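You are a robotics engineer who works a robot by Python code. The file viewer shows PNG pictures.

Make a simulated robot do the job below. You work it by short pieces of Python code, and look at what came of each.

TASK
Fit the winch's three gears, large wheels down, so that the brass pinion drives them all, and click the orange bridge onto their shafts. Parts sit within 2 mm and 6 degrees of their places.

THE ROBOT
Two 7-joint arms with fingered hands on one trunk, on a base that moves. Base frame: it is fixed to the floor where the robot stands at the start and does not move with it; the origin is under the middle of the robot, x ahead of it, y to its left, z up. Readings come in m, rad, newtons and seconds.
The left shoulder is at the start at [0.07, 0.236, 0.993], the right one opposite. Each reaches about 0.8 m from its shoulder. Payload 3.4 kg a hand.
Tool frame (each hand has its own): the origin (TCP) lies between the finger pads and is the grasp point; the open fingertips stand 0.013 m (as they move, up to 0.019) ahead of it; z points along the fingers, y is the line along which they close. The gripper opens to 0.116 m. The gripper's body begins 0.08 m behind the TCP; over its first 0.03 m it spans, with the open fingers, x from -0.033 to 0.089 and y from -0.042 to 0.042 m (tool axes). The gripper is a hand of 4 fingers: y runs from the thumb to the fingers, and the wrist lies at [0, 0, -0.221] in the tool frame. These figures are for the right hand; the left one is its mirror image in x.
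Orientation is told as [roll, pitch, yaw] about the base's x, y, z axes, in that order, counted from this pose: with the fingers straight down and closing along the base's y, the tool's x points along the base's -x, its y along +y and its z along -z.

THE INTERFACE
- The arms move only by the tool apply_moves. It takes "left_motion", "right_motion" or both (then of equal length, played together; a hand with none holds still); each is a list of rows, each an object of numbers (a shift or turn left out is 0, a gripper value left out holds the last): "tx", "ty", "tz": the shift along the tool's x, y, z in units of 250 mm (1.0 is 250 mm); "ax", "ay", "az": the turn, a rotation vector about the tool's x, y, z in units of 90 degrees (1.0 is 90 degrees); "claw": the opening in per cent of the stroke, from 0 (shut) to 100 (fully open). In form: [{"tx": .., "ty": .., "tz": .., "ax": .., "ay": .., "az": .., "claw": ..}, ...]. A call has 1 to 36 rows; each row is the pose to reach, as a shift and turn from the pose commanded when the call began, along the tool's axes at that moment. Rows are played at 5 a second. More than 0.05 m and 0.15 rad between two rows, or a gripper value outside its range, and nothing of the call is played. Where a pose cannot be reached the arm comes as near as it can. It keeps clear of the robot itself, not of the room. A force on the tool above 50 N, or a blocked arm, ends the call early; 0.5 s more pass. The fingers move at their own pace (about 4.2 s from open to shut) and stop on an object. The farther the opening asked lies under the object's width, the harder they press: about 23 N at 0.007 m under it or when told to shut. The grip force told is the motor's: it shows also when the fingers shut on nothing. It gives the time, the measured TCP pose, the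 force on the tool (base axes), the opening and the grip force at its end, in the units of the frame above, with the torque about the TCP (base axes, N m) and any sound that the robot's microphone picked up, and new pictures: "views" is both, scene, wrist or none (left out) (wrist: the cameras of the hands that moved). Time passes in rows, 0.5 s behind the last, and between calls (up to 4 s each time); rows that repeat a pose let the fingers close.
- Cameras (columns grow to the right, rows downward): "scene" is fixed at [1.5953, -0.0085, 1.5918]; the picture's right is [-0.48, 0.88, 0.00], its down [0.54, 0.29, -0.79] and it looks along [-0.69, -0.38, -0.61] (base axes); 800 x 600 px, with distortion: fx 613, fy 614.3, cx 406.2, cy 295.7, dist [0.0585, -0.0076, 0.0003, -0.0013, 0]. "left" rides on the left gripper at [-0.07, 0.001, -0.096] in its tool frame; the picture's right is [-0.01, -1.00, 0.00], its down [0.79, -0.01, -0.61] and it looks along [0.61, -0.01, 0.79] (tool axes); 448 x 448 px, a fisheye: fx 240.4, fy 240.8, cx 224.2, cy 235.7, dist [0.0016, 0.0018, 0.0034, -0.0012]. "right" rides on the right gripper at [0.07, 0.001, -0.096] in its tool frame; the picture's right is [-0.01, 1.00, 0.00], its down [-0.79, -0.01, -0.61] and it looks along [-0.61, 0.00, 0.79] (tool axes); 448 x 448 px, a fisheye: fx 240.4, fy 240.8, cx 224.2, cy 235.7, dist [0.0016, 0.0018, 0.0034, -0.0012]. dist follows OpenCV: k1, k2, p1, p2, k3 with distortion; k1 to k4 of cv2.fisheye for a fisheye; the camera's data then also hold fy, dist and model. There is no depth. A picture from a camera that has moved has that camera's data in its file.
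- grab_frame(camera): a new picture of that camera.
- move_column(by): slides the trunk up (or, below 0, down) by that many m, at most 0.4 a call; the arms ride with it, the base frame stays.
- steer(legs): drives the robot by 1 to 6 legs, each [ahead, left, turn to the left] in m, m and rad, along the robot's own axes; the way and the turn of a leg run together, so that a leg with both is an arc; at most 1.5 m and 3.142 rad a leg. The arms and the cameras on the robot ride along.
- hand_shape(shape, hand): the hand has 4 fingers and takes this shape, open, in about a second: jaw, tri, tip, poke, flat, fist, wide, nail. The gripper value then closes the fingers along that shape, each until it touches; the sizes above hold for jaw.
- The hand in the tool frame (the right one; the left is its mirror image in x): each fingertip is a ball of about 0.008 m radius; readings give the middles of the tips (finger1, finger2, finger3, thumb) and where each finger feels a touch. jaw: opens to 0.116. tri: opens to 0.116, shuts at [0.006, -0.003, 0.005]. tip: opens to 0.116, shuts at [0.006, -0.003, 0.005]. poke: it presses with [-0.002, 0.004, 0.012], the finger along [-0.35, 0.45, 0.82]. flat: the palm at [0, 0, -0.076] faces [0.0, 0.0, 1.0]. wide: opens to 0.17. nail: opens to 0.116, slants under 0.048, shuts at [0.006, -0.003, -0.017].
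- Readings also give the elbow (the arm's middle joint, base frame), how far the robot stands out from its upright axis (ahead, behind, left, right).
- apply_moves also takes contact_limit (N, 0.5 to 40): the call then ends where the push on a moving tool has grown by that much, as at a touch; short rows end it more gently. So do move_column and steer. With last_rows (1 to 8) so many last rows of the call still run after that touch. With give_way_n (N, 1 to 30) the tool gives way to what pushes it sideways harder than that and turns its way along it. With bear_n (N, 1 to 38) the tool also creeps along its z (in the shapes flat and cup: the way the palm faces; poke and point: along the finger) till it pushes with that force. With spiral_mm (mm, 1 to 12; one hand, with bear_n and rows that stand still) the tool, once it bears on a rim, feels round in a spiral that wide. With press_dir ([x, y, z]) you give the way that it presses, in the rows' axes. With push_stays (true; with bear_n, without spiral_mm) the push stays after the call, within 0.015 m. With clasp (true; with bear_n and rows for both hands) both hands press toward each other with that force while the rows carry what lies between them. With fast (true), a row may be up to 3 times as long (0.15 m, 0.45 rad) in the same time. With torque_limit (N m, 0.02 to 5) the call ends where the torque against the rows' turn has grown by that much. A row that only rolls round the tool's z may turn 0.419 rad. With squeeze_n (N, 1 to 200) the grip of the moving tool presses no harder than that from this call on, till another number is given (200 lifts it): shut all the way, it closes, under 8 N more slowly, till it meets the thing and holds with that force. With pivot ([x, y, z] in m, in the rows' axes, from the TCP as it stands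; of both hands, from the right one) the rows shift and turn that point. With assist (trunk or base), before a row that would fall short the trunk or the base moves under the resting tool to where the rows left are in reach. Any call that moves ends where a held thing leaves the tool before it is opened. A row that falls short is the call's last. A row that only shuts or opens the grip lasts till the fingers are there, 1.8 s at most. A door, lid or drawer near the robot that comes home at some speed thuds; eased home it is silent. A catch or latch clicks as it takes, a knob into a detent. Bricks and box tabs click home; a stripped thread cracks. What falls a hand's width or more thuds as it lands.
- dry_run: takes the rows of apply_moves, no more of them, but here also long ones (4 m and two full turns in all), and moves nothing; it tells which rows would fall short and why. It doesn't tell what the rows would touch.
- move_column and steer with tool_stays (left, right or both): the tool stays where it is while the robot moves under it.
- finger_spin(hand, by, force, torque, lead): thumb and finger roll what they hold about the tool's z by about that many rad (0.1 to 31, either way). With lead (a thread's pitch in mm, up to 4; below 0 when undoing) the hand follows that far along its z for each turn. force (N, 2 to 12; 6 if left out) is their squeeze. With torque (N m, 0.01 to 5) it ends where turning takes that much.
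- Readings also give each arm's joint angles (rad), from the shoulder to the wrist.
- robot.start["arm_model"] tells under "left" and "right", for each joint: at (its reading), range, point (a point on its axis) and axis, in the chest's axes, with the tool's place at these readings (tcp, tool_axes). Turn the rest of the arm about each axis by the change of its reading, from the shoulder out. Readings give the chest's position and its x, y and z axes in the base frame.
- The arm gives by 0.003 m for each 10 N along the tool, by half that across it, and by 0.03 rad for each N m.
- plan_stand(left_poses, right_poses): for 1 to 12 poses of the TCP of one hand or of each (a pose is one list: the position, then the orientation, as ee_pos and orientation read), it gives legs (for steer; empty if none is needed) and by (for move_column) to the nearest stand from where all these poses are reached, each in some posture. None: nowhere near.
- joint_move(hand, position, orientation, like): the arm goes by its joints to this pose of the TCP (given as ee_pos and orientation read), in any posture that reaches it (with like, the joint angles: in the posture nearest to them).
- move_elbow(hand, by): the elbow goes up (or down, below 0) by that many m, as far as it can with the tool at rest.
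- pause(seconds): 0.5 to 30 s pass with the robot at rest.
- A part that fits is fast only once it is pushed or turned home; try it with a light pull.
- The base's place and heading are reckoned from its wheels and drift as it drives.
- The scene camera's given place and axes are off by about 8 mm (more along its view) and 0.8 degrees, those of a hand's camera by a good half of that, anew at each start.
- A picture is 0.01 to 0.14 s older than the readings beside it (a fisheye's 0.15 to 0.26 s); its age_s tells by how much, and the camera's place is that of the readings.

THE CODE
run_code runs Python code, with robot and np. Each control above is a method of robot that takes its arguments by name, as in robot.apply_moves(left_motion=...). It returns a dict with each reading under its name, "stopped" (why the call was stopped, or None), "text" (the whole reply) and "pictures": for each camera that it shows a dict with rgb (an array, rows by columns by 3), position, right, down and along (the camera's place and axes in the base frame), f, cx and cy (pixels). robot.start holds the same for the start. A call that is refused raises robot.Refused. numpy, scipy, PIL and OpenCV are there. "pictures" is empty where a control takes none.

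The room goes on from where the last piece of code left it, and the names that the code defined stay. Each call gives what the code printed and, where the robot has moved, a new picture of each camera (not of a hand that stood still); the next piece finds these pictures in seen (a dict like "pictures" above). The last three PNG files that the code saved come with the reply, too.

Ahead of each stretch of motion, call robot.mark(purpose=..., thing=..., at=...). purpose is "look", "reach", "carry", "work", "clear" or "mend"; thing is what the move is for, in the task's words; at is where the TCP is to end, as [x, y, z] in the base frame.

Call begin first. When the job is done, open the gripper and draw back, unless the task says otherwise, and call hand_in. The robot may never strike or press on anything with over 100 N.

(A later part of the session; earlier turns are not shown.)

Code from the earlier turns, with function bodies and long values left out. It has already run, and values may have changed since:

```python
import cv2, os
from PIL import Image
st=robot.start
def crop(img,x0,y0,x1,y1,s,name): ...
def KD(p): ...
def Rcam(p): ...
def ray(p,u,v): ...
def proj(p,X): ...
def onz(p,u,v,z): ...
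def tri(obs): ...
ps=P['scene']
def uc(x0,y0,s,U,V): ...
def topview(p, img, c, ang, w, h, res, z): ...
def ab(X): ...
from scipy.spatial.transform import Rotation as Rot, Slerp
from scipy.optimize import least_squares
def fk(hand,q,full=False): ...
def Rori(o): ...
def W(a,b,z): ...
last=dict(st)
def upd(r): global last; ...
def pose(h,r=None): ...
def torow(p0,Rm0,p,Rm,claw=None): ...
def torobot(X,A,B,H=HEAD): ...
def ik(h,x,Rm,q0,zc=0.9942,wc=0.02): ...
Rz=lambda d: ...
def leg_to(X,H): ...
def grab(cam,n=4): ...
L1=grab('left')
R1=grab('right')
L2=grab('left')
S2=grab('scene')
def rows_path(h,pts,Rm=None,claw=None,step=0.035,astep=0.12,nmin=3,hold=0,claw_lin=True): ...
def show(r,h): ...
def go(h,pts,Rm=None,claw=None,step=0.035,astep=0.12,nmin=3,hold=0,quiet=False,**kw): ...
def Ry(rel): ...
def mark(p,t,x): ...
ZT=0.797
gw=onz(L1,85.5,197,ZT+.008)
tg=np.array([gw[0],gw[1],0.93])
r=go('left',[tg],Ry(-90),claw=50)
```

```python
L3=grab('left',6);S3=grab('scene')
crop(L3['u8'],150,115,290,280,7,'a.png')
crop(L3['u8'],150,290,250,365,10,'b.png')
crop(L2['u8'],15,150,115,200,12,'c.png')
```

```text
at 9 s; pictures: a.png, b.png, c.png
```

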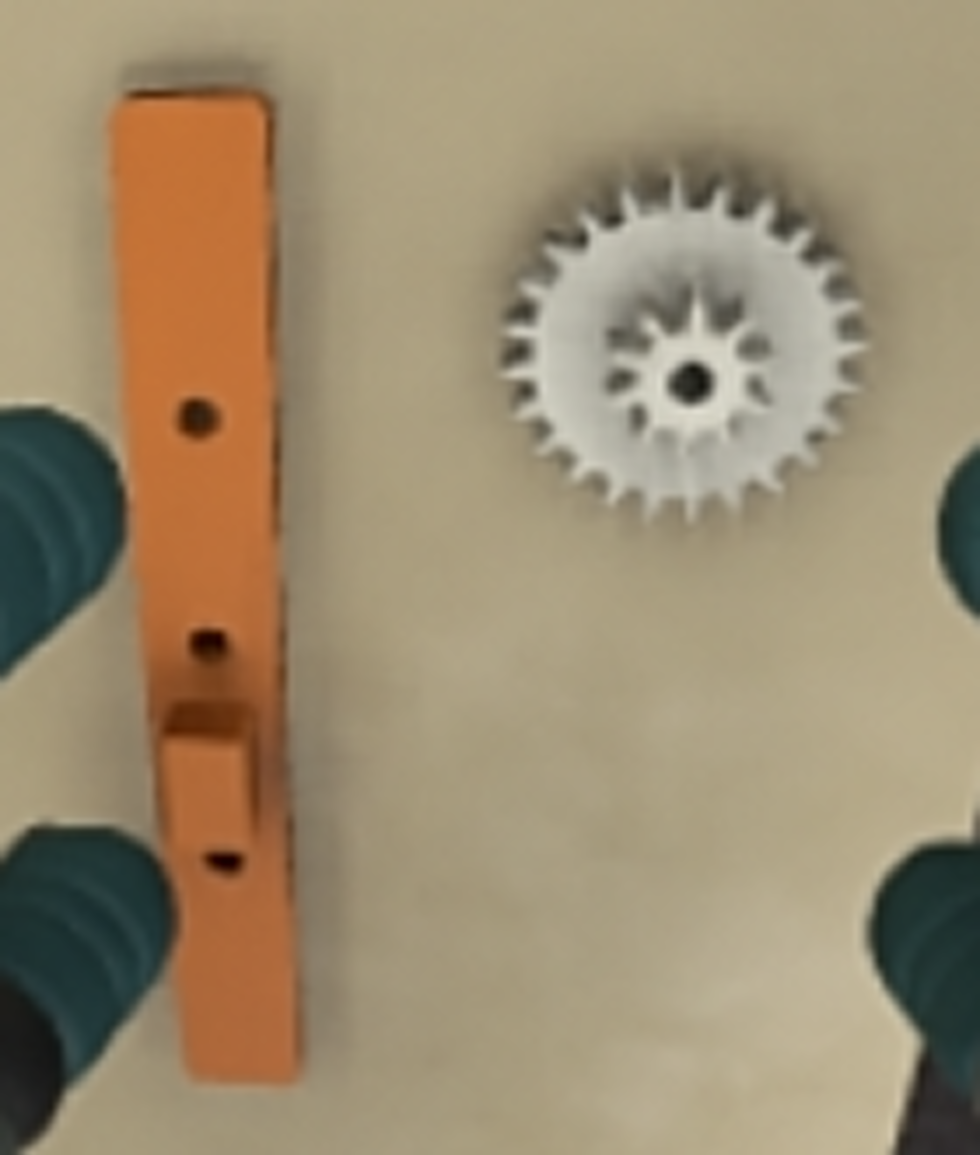

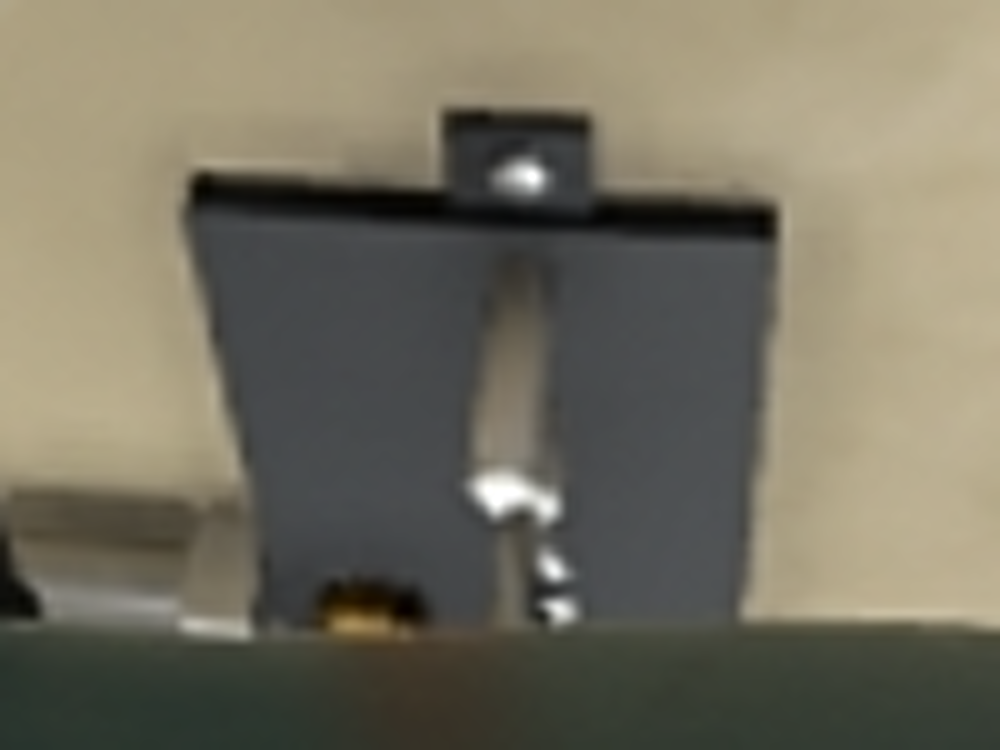

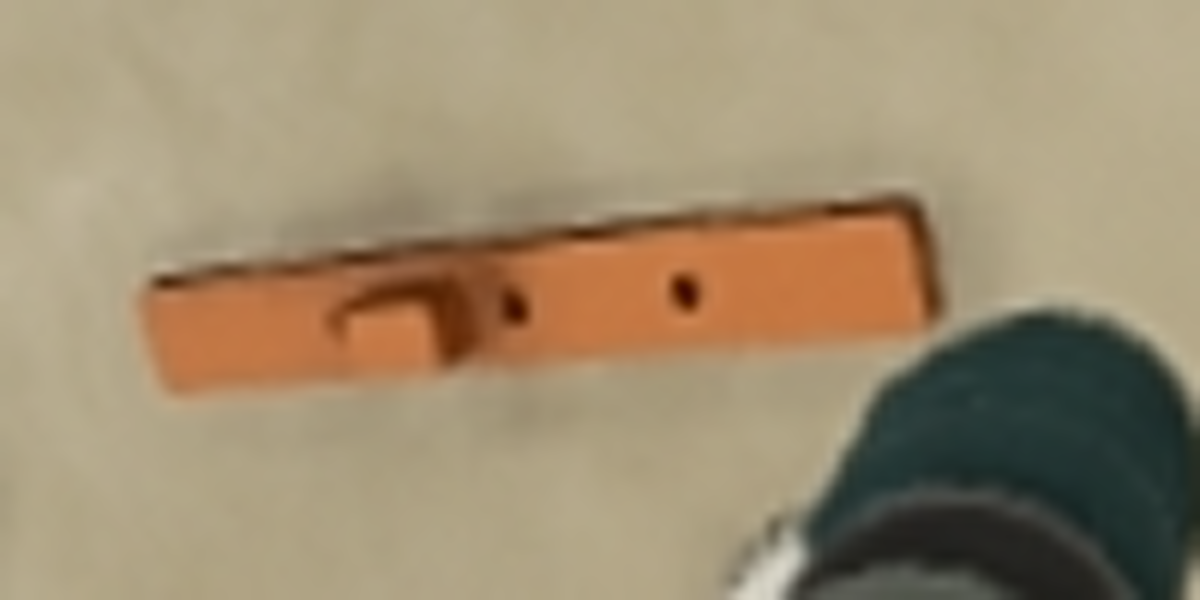

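```python
for n,a,b in [('h3',(685,292),(198,417)),('h2',(513,305),(208,645)),('c',(905,213),(112,100)),('c',(925,328),(264,98)),('c',(168,394),(298,1086)),('c',(140,293),(185,1082)),('k',(428,302),(163,735)),('k',(445,368),(246,735))]:
    X,e=tri([(L2,*uc(15,150,12,*a)),(L3,*uc(150,115,7,*b))]);print(n,ab(X),e)
def over(p,curves,x0,y0,x1,y1,s,name,pts=()):
    im=cv2.resize(np.ascontiguousarray(p['u8'][y0:y1,x0:x1]),None,fx=s,fy=s,interpolation=cv2.INTER_CUBIC)
    for C in curves:
        o=(proj(p,C)-[x0,y0]+.5)*s-.5
        cv2.polylines(im,[np.round(o*16).astype(np.int32)],False,(0,255,0),1,cv2.LINE_AA,4)
    for X in pts:
        o=(proj(p,X)[0]-[x0,y0]+.5)*s-.5;cv2.drawMarker(im,(int(round(o[0])),int(round(o[1]))),(255,0,255),0,8,1)
    Image.fromarray(im).save(name)
TT=np.linspace(0,2*np.pi,73)
def sph(p,c,r):
    d=c-p['position'];d/=np.linalg.norm(d);u=np.cross(d,[0.3,0.5,.1]);u/=np.linalg.norm(u);v=np.cross(d,u)
    return c+r*(np.outer(np.cos(TT),u)+np.outer(np.sin(TT),v))
L3['tips']=np.array(last['left_fingertips']);L2['tips']=np.array(st['left_fingertips']);R1['tips']=np.array(st['right_fingertips'])
over(L3,[sph(L3,L3['tcp']+L3['R']@t,.008) for t in L3['tips']],115,155,335,285,6,'a.png')
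over(L2,[sph(L2,L2['tcp']+L2['R']@t,.008) for t in L2['tips']],60,155,390,285,4,'b.png')
over(R1,[sph(R1,R1['tcp']+R1['R']@t,.008) for t in R1['tips']],60,155,390,285,4,'c.png')
for p in (L2,L3,R1): print(p['R'].T@(p['position']-p['tcp']),(p['R'].T@Rcam(p)).T)
```

```text
h3 [ 0.6937 -0.9192  0.7946] [array([-0.7, -0.1]), array([ 0.7, -1.4])]
h2 [ 0.7321 -0.9221  0.7955] [array([-0.8, -0. ]), array([ 0.6, -1.6])]
c [ 0.6454 -0.9269  0.7936] [array([-0.6, -0.2]), array([ 0.7, -1.1])]
c [ 0.6475 -0.906   0.7928] [array([-0.3, -0.1]), array([ 0.4, -0.6])]
c [ 0.8263 -0.9175  0.7978] [array([-1.1,  0.4]), array([ 0.2, -2.2])]
c [ 0.8227 -0.9387  0.7997] [array([-1.4,  0.5]), array([ 0.3, -2.6])]
k [ 0.7418 -0.929   0.8062] [array([-0.8,  0.1]), array([ 0.5, -1.7])]
k [ 0.7434 -0.9161  0.8051] [array([-0.6,  0. ]), array([ 0.4, -1.3])]
[-0.069   0.0021 -0.0943] [[-0.0065 -0.9999 -0.0026]
 [ 0.7956 -0.0035 -0.6058]
 [ 0.6058 -0.006   0.7956]]
[-0.0677  0.0005 -0.0955] [[-0.0087 -1.      0.0008]
 [ 0.7929 -0.0075 -0.6093]
 [ 0.6092 -0.0046  0.793 ]]
[ 0.0688 -0.     -0.0945] [[-0.0065  0.9999 -0.0004]
 [-0.7957 -0.0054 -0.6057]
 [-0.6057 -0.0036  0.7957]]
at 9 s; pictures: a.png, b.png, c.png
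```

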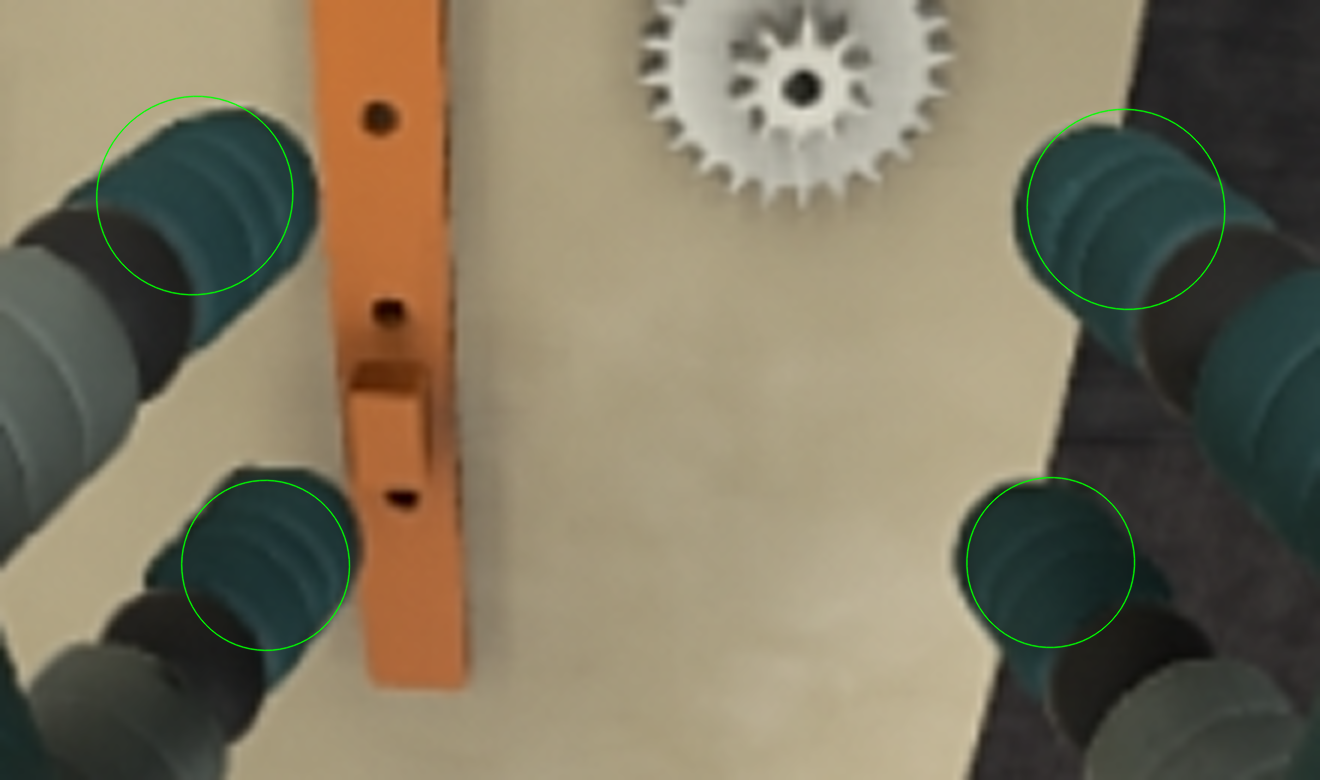

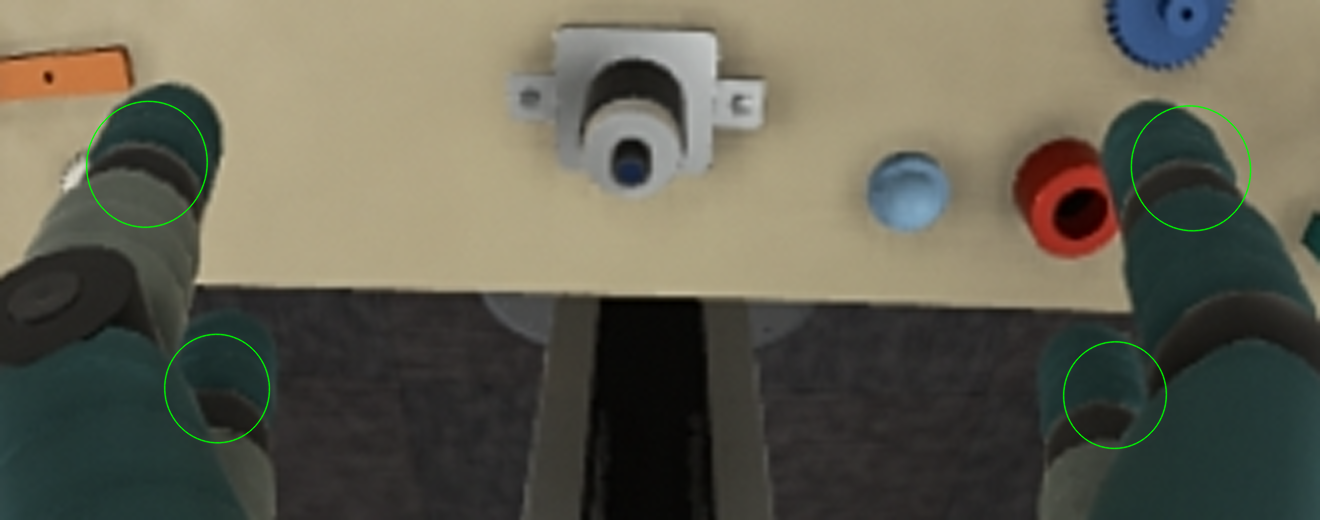

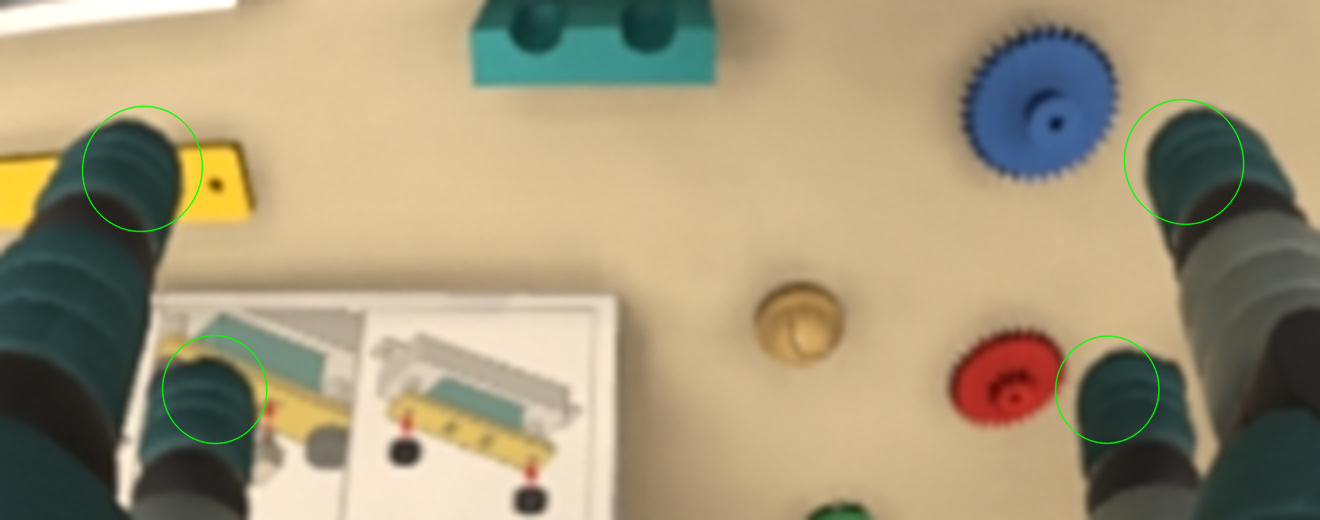

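```python
from scipy.ndimage import map_coordinates, gaussian_filter
def samp(img,uv,order=3):
    uv=np.atleast_2d(uv)
    if img.ndim==2: return map_coordinates(img,[uv[:,1],uv[:,0]],order=order,mode='nearest')
    return np.stack([map_coordinates(img[...,k],[uv[:,1],uv[:,0]],order=order,mode='nearest') for k in range(3)],1)
def arc_edges(p,c,a0,a1,r0,r1):
    out=[];g=p['img'][...,0]
    for a in np.radians(np.arange(a0,a1+1,6)):
        rs=np.arange(r0,r1,0.1);uv=np.array(c)+np.outer(rs,[np.cos(a),-np.sin(a)]);v=samp(g,uv);d=np.gradient(v);i=np.argmax(d)
        if d[i]>0.5 and 3<i<len(rs)-3: out.append(uv[i])
    return np.array(out)
E={}
E['L3']=[((-.019,.037),arc_edges(L3,(153,188),-40,100,10,19)),((.019,.037),arc_edges(L3,(162,245),-30,70,8,16)),((.019,-.037),arc_edges(L3,(287,248),95,215,8,17)),((-.019,-.037),arc_edges(L3,(299,190),90,220,10,19))]
E['L2']=[((-.019,.066),arc_edges(L2,(102,189),-10,110,8,18)),((-.019,-.066),arc_edges(L2,(349,193),50,150,8,18)),((.019,.066),arc_edges(L2,(117,245),0,90,7,16)),((.019,-.066),arc_edges(L2,(332,248),80,180,7,16))]
E['R1']=[((.019,-.066),arc_edges(R1,(92,199),-10,120,8,18)),((.019,.066),arc_edges(R1,(360,196),70,190,8,18)),((-.019,-.066),arc_edges(R1,(112,257),0,100,7,16)),((-.019,.066),arc_edges(R1,(341,255),90,180,7,16))]
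im=[]
for k,p in (('L3',L3),('L2',L2),('R1',R1)):
    a=cv2.resize(p['u8'][165:275,70:380],None,fx=4,fy=4,interpolation=cv2.INTER_CUBIC)
    for t,e in E[k]:
        for u in e: cv2.circle(a,tuple(np.round((u-[70,165]+.5)*4-.5).astype(int).tolist()),1,(255,0,255),-1)
    im.append(a)
Image.fromarray(np.vstack(im)).save('a.png')
def orth(M):
    u,s,v=np.linalg.svd(M);return u@v
NOM={'left':(np.array([-.07,.001,-.096]),orth(np.array([[-.008,-1,-.001],[.794,-.006,-.608],[.608,-.0055,.794]]).T)),
     'right':(np.array([.07,.001,-.096]),orth(np.array([[-.008,1,0],[-.7945,-.006,-.607],[-.607,-.004,.7945]]).T))}
def camray(p,uv):
    q=dict(p,right=np.array([1.,0,0]),down=np.array([0,1.,0]),along=np.array([0,0,1.]));return np.array([ray(q,*u) for u in uv])
def mount(h,x): return NOM[h][0]+x[:3],NOM[h][1]@Rot.from_rotvec(x[3:6]).as_matrix()
ER={k:[(t,camray(L3,e)) for t,e in v] for k,v in E.items()}
def tipres(h,x,rad,keys):
    c,Rm=mount(h,x);o=[]
    for k in keys:
        for t,d in ER[k]:
            v=np.array([*t,.005])-c;o.append(np.linalg.norm(np.cross(d@Rm.T,v),axis=1)-rad)
    return np.concatenate(o)
def f(x): return np.r_[tipres('left',x[:6],x[12],['L3','L2'])/.0004,tipres('right',x[6:12],x[12],['R1'])/.0004,x[:3]/.004,x[3:6]/.006,x[6:9]/.004,x[9:12]/.006]
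s=least_squares(f,np.r_[np.zeros(12),.008],loss='soft_l1');print(s.x,np.std(s.fun[:-12])*.4);print(np.sqrt(np.diag(np.linalg.inv(s.jac.T@s.jac))))
CAL={'left':s.x[:6].copy(),'right':s.x[6:12].copy()};RT=s.x[12]
print([robot.grab_frame(camera='left')['pictures']['left']['position'] for i in range(3)],seen['left']['position'])
```

```text
[-0.0011  0.0011 -0.0044 -0.0041  0.0076 -0.0078 -0.0018 -0.0007  0.0084
 -0.0071 -0.0045  0.0029  0.0079] 0.2941495204905728
[0.0005 0.0006 0.0005 0.0047 0.0043 0.0014 0.0004 0.0007 0.0004 0.0043
 0.0044 0.0015 0.0001]
[array([ 0.8116, -0.6766,  1.0247]), array([ 0.8116, -0.6766,  1.0247]), array([ 0.8116, -0.6766,  1.0247])] [ 0.8116 -0.6766  1.0247]
at 9 s; pictures: a.png
```

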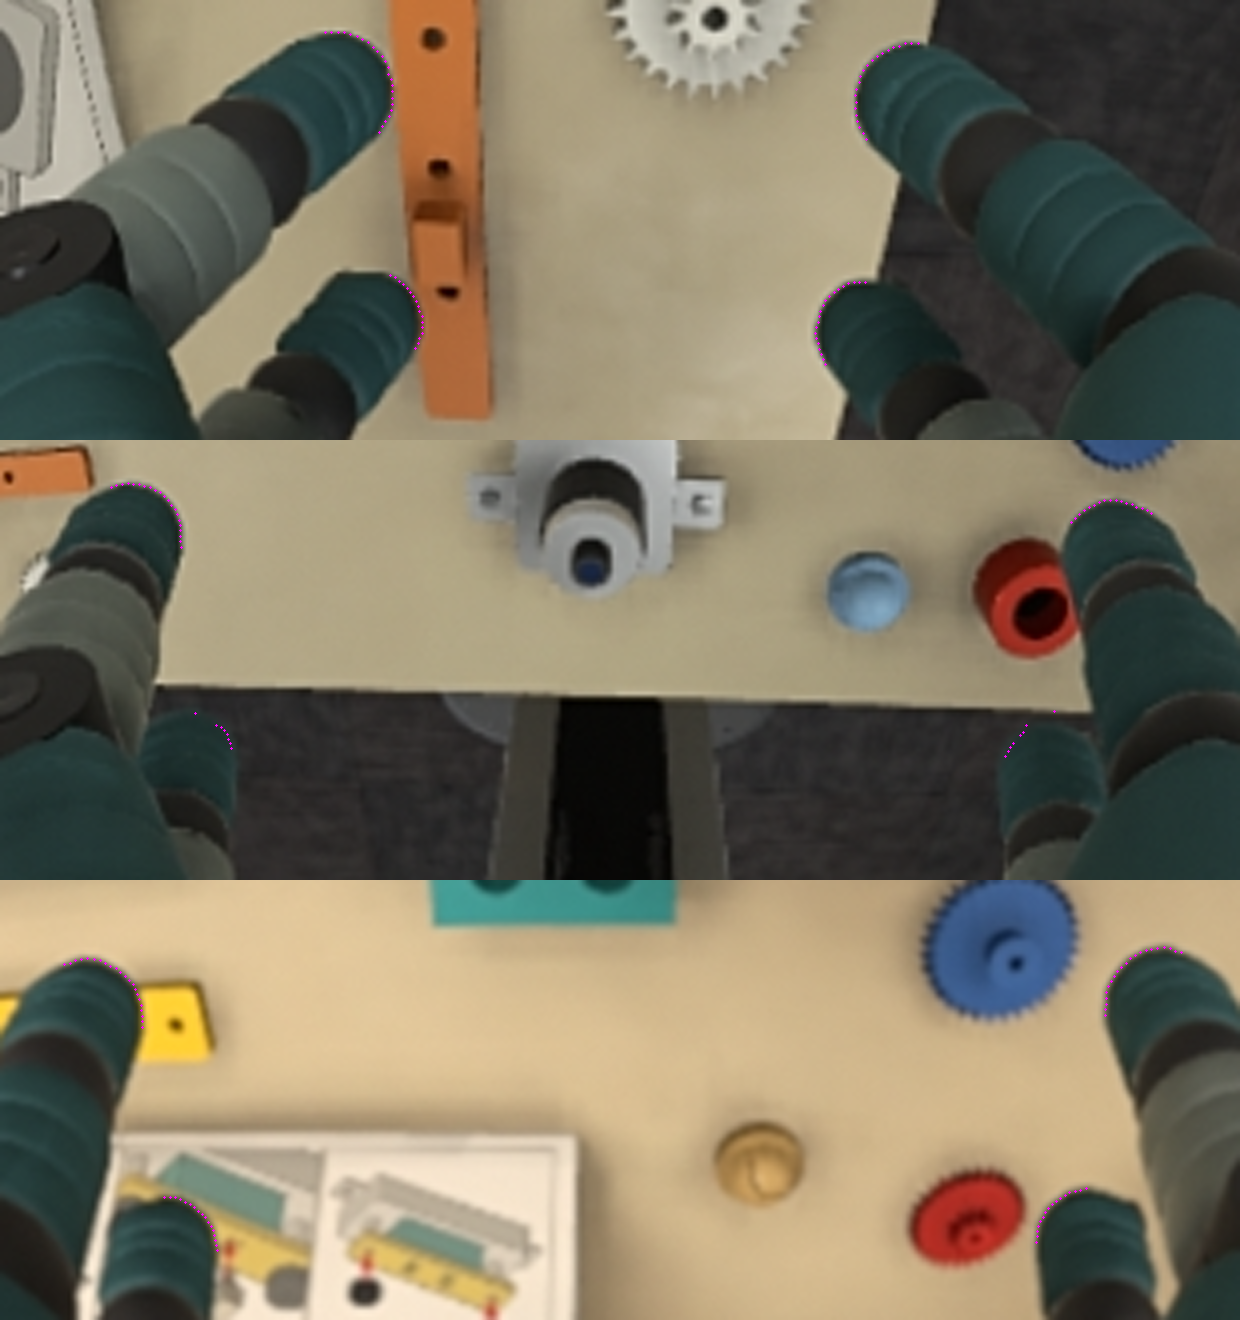

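```python
def cal(p,h,w=0.5):
    # w: weight of the tool pose implied by the camera record against the pose reading
    q=dict(p);raw=p.get('raw') or dict(position=p['position'],R=Rcam(p));q['raw']=raw
    Rt=orth(raw['R'])@NOM[h][1].T;t=raw['position']-Rt@NOM[h][0]
    c,Rm=mount(h,CAL[h])
    pos=w*(t+Rt@c)+(1-w)*(p['tcp']+p['R']@c);Rt=orth(w*Rt+(1-w)*p['R']);Rc=Rt@Rm
    q.update(position=pos,right=Rc[:,0],down=Rc[:,1],along=Rc[:,2],T=pos-Rt@c,RT=Rt,hand=h);return q
for w in (0,.5,1):
    A=cal(L2,'left',w);B=cal(L3,'left',w);print('w',w)
    for n,a,b in [('h3',(685,292),(198,417)),('h2',(513,305),(208,645)),('c',(168,394),(298,1086))]:
        X,e=tri([(A,*uc(15,150,12,*a)),(B,*uc(150,115,7,*b))]);print(n,ab(X),e)
    A=cal(L1,'left',w);B=cal(R1,'right',w)
    for n,a,b in [('blue',uc(270,20,5,442,686),uc(230,90,5,469,479)),('red',uc(270,20,5,478,288),uc(230,90,5,418,821))]:
        X,e=tri([(A,*a),(B,*b)]);print(n,X,e)
L3c=cal(L3,'left')
for z in (.81,.815,.82): print(onz(L3c,*uc(150,115,7,690,382),z))
g=onz(L3c,*uc(150,115,7,690,382),.815)
Image.fromarray(topview(L3c,L3['u8'],g,0,.07,.07,.00007,.803)).save('a.png')
```

```text
w 0
h3 [ 0.6878 -0.9172  0.8077] [array([-0.8, -0.2]), array([ 0.8, -1.6])]
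h2 [ 0.7249 -0.9196  0.809 ] [array([-0.8, -0. ]), array([ 0.6, -1.6])]
c [ 0.8159 -0.9143  0.8121] [array([-0.9,  0.3]), array([ 0.2, -1.7])]
blue [ 0.3977 -0.8736  0.8223] [array([ 0.5, -0.5]), array([ 0.5, -0.6])]
red [ 0.4443 -1.0075  0.8196] [array([ 0.9, -0.6]), array([ 0.6, -0.8])]
w 0.5
h3 [ 0.6895 -0.9173  0.8054] [array([-1.1, -0.2]), array([ 1.1, -2.1])]
h2 [ 0.7267 -0.9197  0.8068] [array([-1.1, -0. ]), array([ 0.8, -2.1])]
c [ 0.8178 -0.9144  0.8103] [array([-1.2,  0.4]), array([ 0.3, -2.3])]
blue [ 0.3974 -0.8737  0.8215] [array([ 0.6, -0.5]), array([ 0.6, -0.8])]
red [ 0.444  -1.0075  0.8187] [array([ 0.9, -0.7]), array([ 0.6, -0.9])]
w 1
h3 [ 0.6911 -0.9174  0.8032] [array([-1.4, -0.2]), array([ 1.3, -2.6])]
h2 [ 0.7286 -0.9198  0.8047] [array([-1.4, -0. ]), array([ 1. , -2.6])]
c [ 0.8198 -0.9144  0.8085] [array([-1.5,  0.5]), array([ 0.3, -2.9])]
blue [ 0.397  -0.8737  0.8208] [array([ 0.7, -0.6]), array([ 0.7, -0.9])]
red [ 0.4436 -1.0076  0.8179] [array([ 1. , -0.7]), array([ 0.6, -1. ])]
[ 0.8876 -0.6343  0.81  ]
[ 0.8859 -0.6353  0.815 ]
[ 0.8841 -0.6363  0.82  ]
at 9 s; pictures: a.png
```

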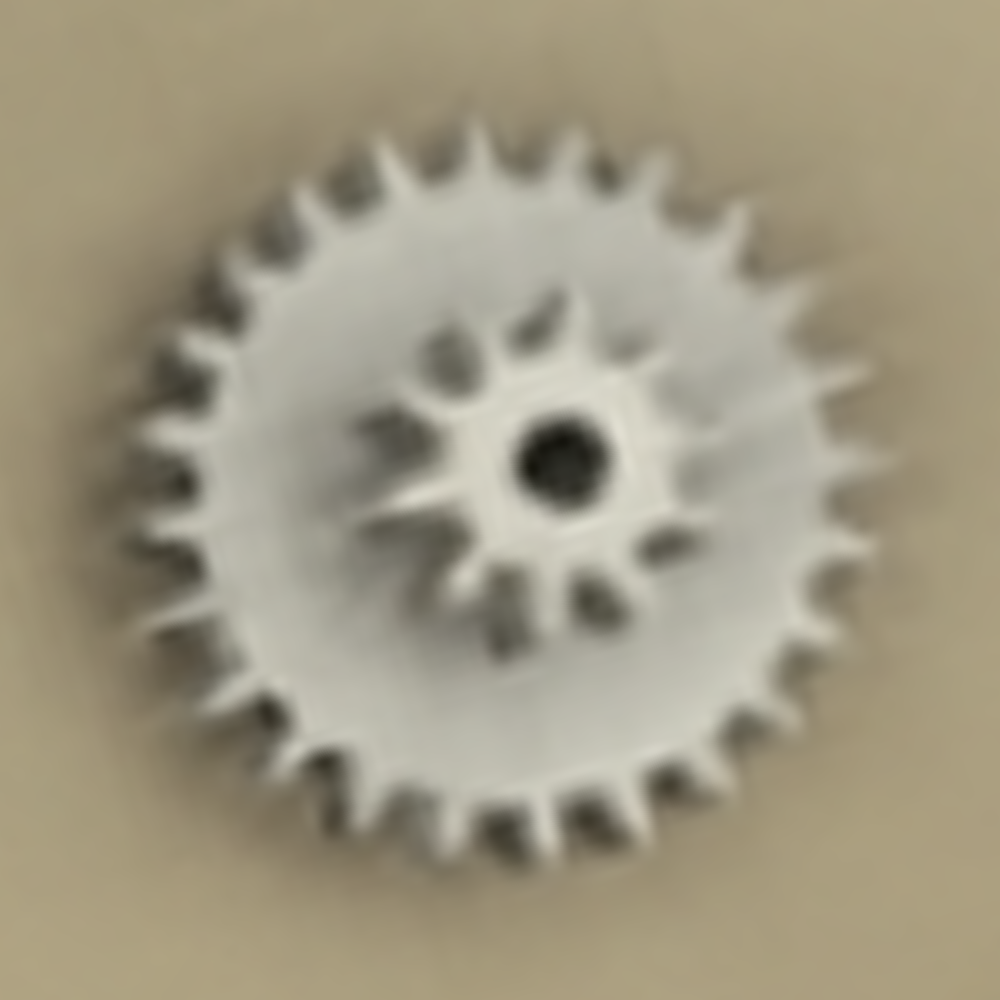

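```python
mark('reach','white gear',[.8855,-.6355,.812])
r=go('left',[[.8855,-.6355,.845]],Ry(-90),claw=48,step=.025)
L4=grab('left',6);L4c=cal(L4,'left')
crop(L4['u8'],130,130,320,290,6,'a.png')
```

```text
t 10.8 stopped None
  left_ee_pos [0.8864, -0.6351, 0.8459]
  left_orientation [-0.009, 0.008, -2.911]
  left_force [-0.1, 0.0, 0.3]
  left_moment [-0.01, 0.02, 0.02]
  left_gripper_width 0.056
  left_finger_force 0.0
  left_shape tri
  left_fingertips [[-0.0194, 0.0363, 0.0052], [0.0186, 0.0359, 0.0057], [0.0195, -0.036, 0.005], [-0.0189, -0.0363, 0.0044]]
  left_joint angles [2.0, 1.496, -1.721, 2.372, -1.346, 1.749, -2.257]
  left_elbow [1.0454, -0.3844, 1.0101]
  left joints allow a turn about the tool's z of [0.698, -5.236]
  robot x, y, heading [0.5207, -0.3892, -1.334]
  chest position [0.5244, -0.3905, 0.9933]
at 11 s; pictures: scene, left, a.png
```

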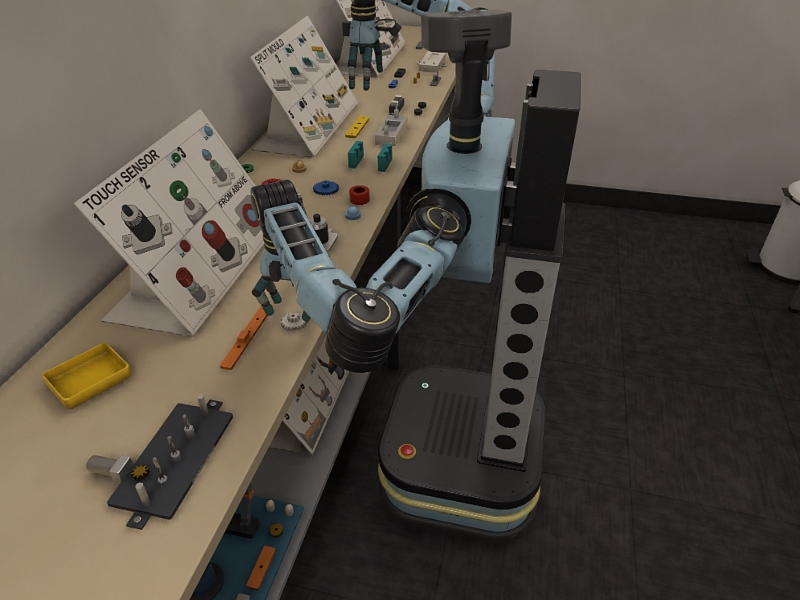

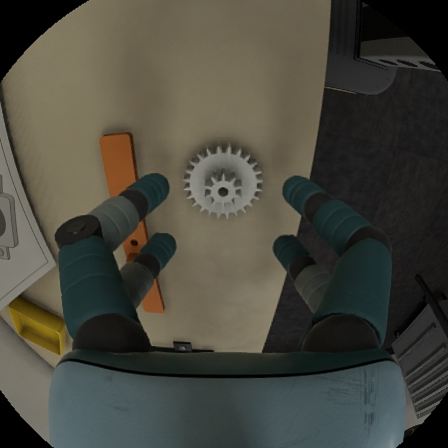

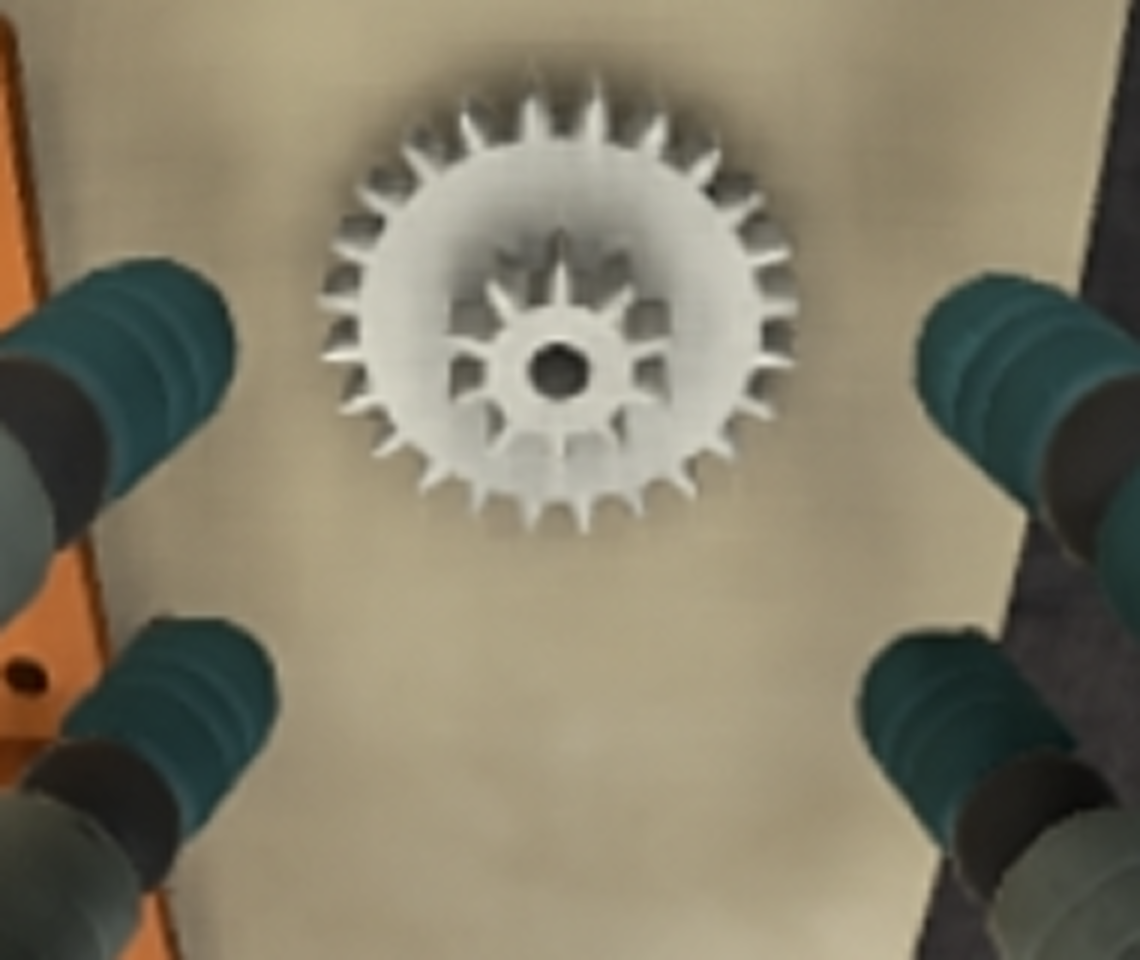

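```python
def _grid(p):
    K,D=KD(p);H,Wd=p['rgb'].shape[:2];U,V=np.meshgrid(np.arange(Wd),np.arange(H))
    if p['model']=='fisheye':
        x=(U-K[0,2])/K[0,0];y=(V-K[1,2])/K[1,1];td=np.maximum(np.hypot(x,y),1e-9);t=td.copy()
        for _ in range(15): t=td/(1+D[0]*t**2+D[1]*t**4+D[2]*t**6+D[3]*t**8)
        return np.stack([np.sin(t)*x/td,np.sin(t)*y/td,np.cos(t)],-1)
    n=cv2.undistortPoints(np.stack([U,V],-1).reshape(-1,1,2).astype(float),K,D).reshape(H,Wd,2);d=np.dstack([n,np.ones((H,Wd))]);return d/np.linalg.norm(d,axis=2,keepdims=True)
GR={'fisheye':_grid(L4),'radial':_grid(ps)}
def sd_gear(N,rt,rr,wr,wt,ph=0,c=(0,0)):
    def f(x,y):
        x=x-c[0];y=y-c[1];r=np.hypot(x,y);a=(np.arctan2(y,x)-ph+np.pi/N)%(2*np.pi/N)-np.pi/N
        u=r*np.cos(a);v=np.abs(r*np.sin(a));w=wr+(wt-wr)*(u-rr)/(rt-rr)
        return np.minimum(r-rr,np.maximum(v-w,u-rt))
    return f
def sd_c(r,c=(0,0)): return lambda x,y:np.hypot(x-c[0],y-c[1])-r
def sd_b(x0,x1,y0,y1): return lambda x,y:np.maximum(np.maximum(x0-x,x-x1),np.maximum(y0-y,y-y1))
def layers(p,roi,X,Rm,prims,blur=0.55):
    x0,y0,x1,y1=roi;d=GR[p['model']][y0:y1,x0:x1]@(Rm.T@Rcam(p)).T;o=Rm.T@(p['position']-X)
    Ls=[];rem=np.ones(d.shape[:2]);dz=np.minimum(d[...,2],-1e-3)
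    def S(f,z):
        t=(z-o[2])/dz;return f(o[0]+t*d[...,0],o[1]+t*d[...,1])/(np.abs(t)/p['f'])
    sm=lambda s:0.5-0.5*np.tanh(s*2.2)
    for f,z0,z1,n in prims[::-1]:
        s=S(f,z1);top=sm(s);Ls.append(top*rem);al=top
        if n:
            for z in np.linspace(z0,z1,n+1)[:-1]: s=np.minimum(s,S(f,z))
            al=sm(s);Ls.append((al-top)*rem)
        rem=rem*(1-al)
    return np.stack([cv2.GaussianBlur(l,(0,0),blur) for l in Ls],-1)
def photo(p,roi,Ls,wm=None,hp=2.0,ret=False):
    x0,y0,x1,y1=roi;I=p['img'][y0:y1,x0:x1].astype(float)
    w=np.ones(I.shape[:2]) if wm is None else wm[y0:y1,x0:x1].astype(float)
    wb=np.maximum(cv2.GaussianBlur(w,(0,0),hp),1e-3)[...,None]
    H=lambda A:(A-cv2.GaussianBlur(A*w[...,None],(0,0),hp).reshape(A.shape)/wb)*w[...,None]
    A=H(Ls).reshape(-1,Ls.shape[-1]);b=H(I).reshape(-1,3);c=np.linalg.solve(A.T@A+1e-3*np.eye(A.shape[1]),A.T@b)
    if ret: return Ls@c,c
    return (A@c-b).ravel()
GD=dict(white=24,red=28,blue=32)
SH=dict(h1=.008,h2=.020,ad=.002,de=.0025,wr=.0013,wt=.0003,rh=.003)
def gear_prims(name,ph,ph2,sh=SH):
    N=GD[name];r=N*.001
    pr_=[(sd_gear(N,r+sh['ad'],r-sh['de'],sh['wr'],sh['wt'],ph),0,sh['h1'],6)]
    if name=='blue': pr_.append((sd_c(sh.get('hub',.009)),sh['h1'],sh['h2'],6))
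    else: pr_.append((sd_gear(10,.01+sh['ad'],.01-sh['de'],sh.get('wr2',sh['wr']),sh['wt'],ph2),sh['h1'],sh['h2'],8))
    pr_.append((sd_c(sh['rh']),0,sh['h2'],0));return pr_
def gear_curves(name,X,Rm,ph,ph2,sh=SH):
    out=[]
    def gc(N,ph,z):
        r=N*.001;q=[]
        for k in range(N+1):
            a=ph+2*np.pi*k/N;u=np.array([np.cos(a),np.sin(a)]);v=np.array([-u[1],u[0]])
            q+=[u*(r-sh['de'])-v*sh['wr'],u*(r+sh['ad'])-v*sh['wt'],u*(r+sh['ad'])+v*sh['wt'],u*(r-sh['de'])+v*sh['wr']]
        return np.c_[np.array(q),np.full(len(q),z)]
    ci=lambda r,z:np.c_[r*np.cos(TT),r*np.sin(TT),np.full(len(TT),z)]
    out=[gc(GD[name],ph,sh['h1']),ci(sh.get('hub',.009),sh['h2']) if name=='blue' else gc(10,ph2,sh['h2']),ci(sh['rh'],sh['h2'])]
    return [c@Rm.T+X for c in out]
def roi_of(p,curves,m=7):
    o=proj(p,np.vstack(curves));H,Wd=p['rgb'].shape[:2]
    return (max(0,int(o[:,0].min()-m)),max(0,int(o[:,1].min()-m)),min(Wd,int(o[:,0].max()+m)),min(H,int(o[:,1].max()+m)))
def lsq(f,x0,sc,n=40,**kw):
    x0=np.array(x0,float);sc=np.array(sc,float)
    def J(y):
        f0=f(x0+y*sc);return np.stack([(f(x0+(y+0.02*e)*sc)-f0)/0.02 for e in np.eye(len(y))],1)
    s=least_squares(lambda y:f(x0+y*sc),np.zeros(len(x0)),jac=J,max_nfev=n,loss='soft_l1',f_scale=5,ftol=1e-5,**kw);return x0+s.x*sc,s.cost
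for w in (0,.5,1): print(tri([(cal(L3,'left',w),*uc(150,115,7,690,382)),(cal(L4,'left',w),*uc(130,130,6,558,370))]))
I3=np.eye(3)
X=onz(L4c,*uc(130,130,6,558,370),.817)-[0,0,.02]
t1=onz(L4c,*uc(130,130,6,320,301),.805)-X;t2=onz(L4c,*uc(130,130,6,561,262),.817)-X
ph,ph2=np.arctan2(t1[1],t1[0]),np.arctan2(t2[1],t2[0])
roi=roi_of(L4c,gear_curves('white',X,I3,ph,ph2),9)
keys=['h1','h2','ad','wr','wt','rh','wr2'];SH['wr2']=.0011
def f(x):
    sh=dict(SH,**dict(zip(keys,x[5:])));return photo(L4c,roi,layers(L4c,roi,x[:3],I3,gear_prims('white',x[3],x[4],sh)))
x,c=lsq(f,[*X,ph,ph2]+[SH[k] for k in keys],[.001]*3+[.03,.05]+[.001,.001,.0005,.0003,.0003,.0003,.0003]);print(x[:5],dict(zip(keys,x[5:].round(5))),c,np.degrees(x[3])%15,np.degrees(x[4])%36)
over(L4c,gear_curves('white',x[:3],I3,x[3],x[4],dict(SH,**dict(zip(keys,x[5:])))),*roi,10,'a.png')
```

```text
(array([ 0.8856, -0.6357,  0.811 ]), [array([-0.7, -0.7]), array([1.1, 1. ])])
(array([ 0.8886, -0.6345,  0.8053]), [array([-0.9, -0.9]), array([1.5, 1.4])])
(array([ 0.8916, -0.6334,  0.7997]), [array([-1.1, -1.1]), array([1.8, 1.7])])
[ 0.8829 -0.6369  0.7965 -1.4708 -2.9076] {'h1': np.float64(0.00921), 'h2': np.float64(0.01901), 'ad': np.float64(0.00182), 'wr': np.float64(0.00125), 'wt': np.float64(0.00038), 'rh': np.float64(0.00312), 'wr2': np.float64(0.00105)} 160496.61965221813 5.729326649735043 13.407765695066388
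at 11 s; pictures: a.png
```

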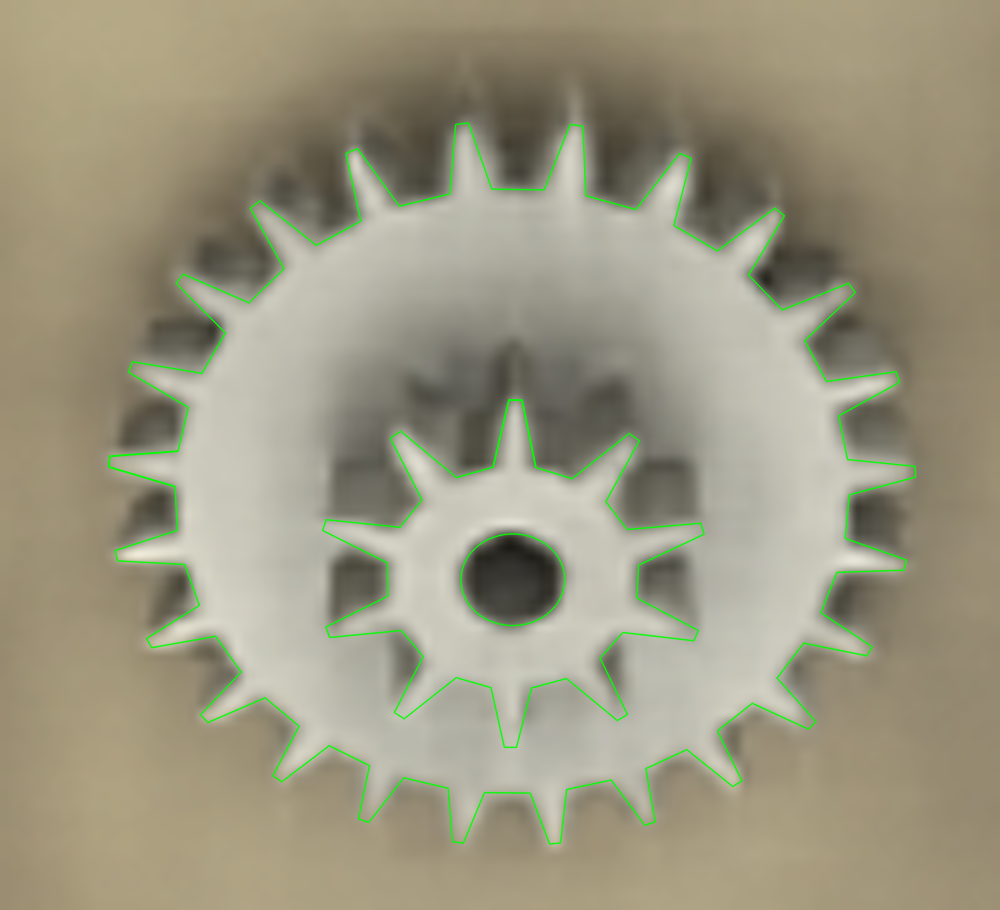

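```python
SH.update(h1=.009,h2=.019,ad=.0019,wr=.00125,wt=.00035,rh=.0031,wr2=.00105)
gt=L4c['RT'].T@(x[:3]-L4c['T']);p0,Rm0=pose('left');gw=p0+Rm0@gt;print(gt,gw)
def descend(h,xy,z1,z2,Rm,dz=.001,lim=3,claw=None,**kw):
    p0,Rm0=pose(h)
    rows=rows_path(h,[[xy[0],xy[1],z1]],Rm,claw,step=.008,nmin=2)
    for z in np.arange(z1-dz,z2-1e-6,-dz): rows.append(torow(p0,Rm0,[xy[0],xy[1],z],Rm,claw))
    r=upd(robot.apply_moves(**{h+'_motion':rows},contact_limit=lim,**kw));show(r,h);return r
def level(h,g=.7,dyaw=0):
    o=last[h+'_orientation'];return Rori([o[0]*(1-g),o[1]*(1-g),o[2]+dyaw])
mark('reach','white gear',[gw[0],gw[1],.81])
r=descend('left',gw,.818,.803,level('left'),lim=2.5)
L5=grab('left',6);L5c=cal(L5,'left');crop(L5['u8'],130,150,320,300,6,'a.png')
```

```text
[-0.0049  0.0015  0.0479] [ 0.8822 -0.6372  0.798 ]
t 14.0 stopped stopped in row 13 (left hand): the force on the tool changed by as much as was asked; the commanded pose now lies on the row's line, as far along as the tool got
  left_ee_pos [0.8829, -0.6377, 0.8131]
  left_orientation [0.002, 0.0, -2.91]
  left_force [0.0, 0.6, 2.1]
  left_moment [0.06, 0.01, -0.05]
  left_gripper_width 0.056
  left_finger_force 0.0
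  left_shape tri
  left_fingertips [[-0.0194, 0.0363, 0.0052], [0.0186, 0.0359, 0.0057], [0.0195, -0.036, 0.005], [-0.0189, -0.0363, 0.0044]]
  left_touch [None, None, [0.0179, -0.0404, 0.0129], [-0.0192, -0.0381, 0.0132]]
  left_joint angles [1.922, 1.506, -1.763, 2.402, -1.44, 1.66, -2.251]
  left_elbow [1.0463, -0.3783, 1.0052]
  left joints allow a turn about the tool's z of [0.698, -5.236]
  robot x, y, heading [0.5207, -0.3892, -1.334]
  chest position [0.5243, -0.3903, 0.9933]
  stopped in row 13 (left hand) the force on the tool changed by as much as was asked; the commanded pose now lies on the row's line, as far along as the tool got
at 14 s; pictures: scene, left, a.png
```

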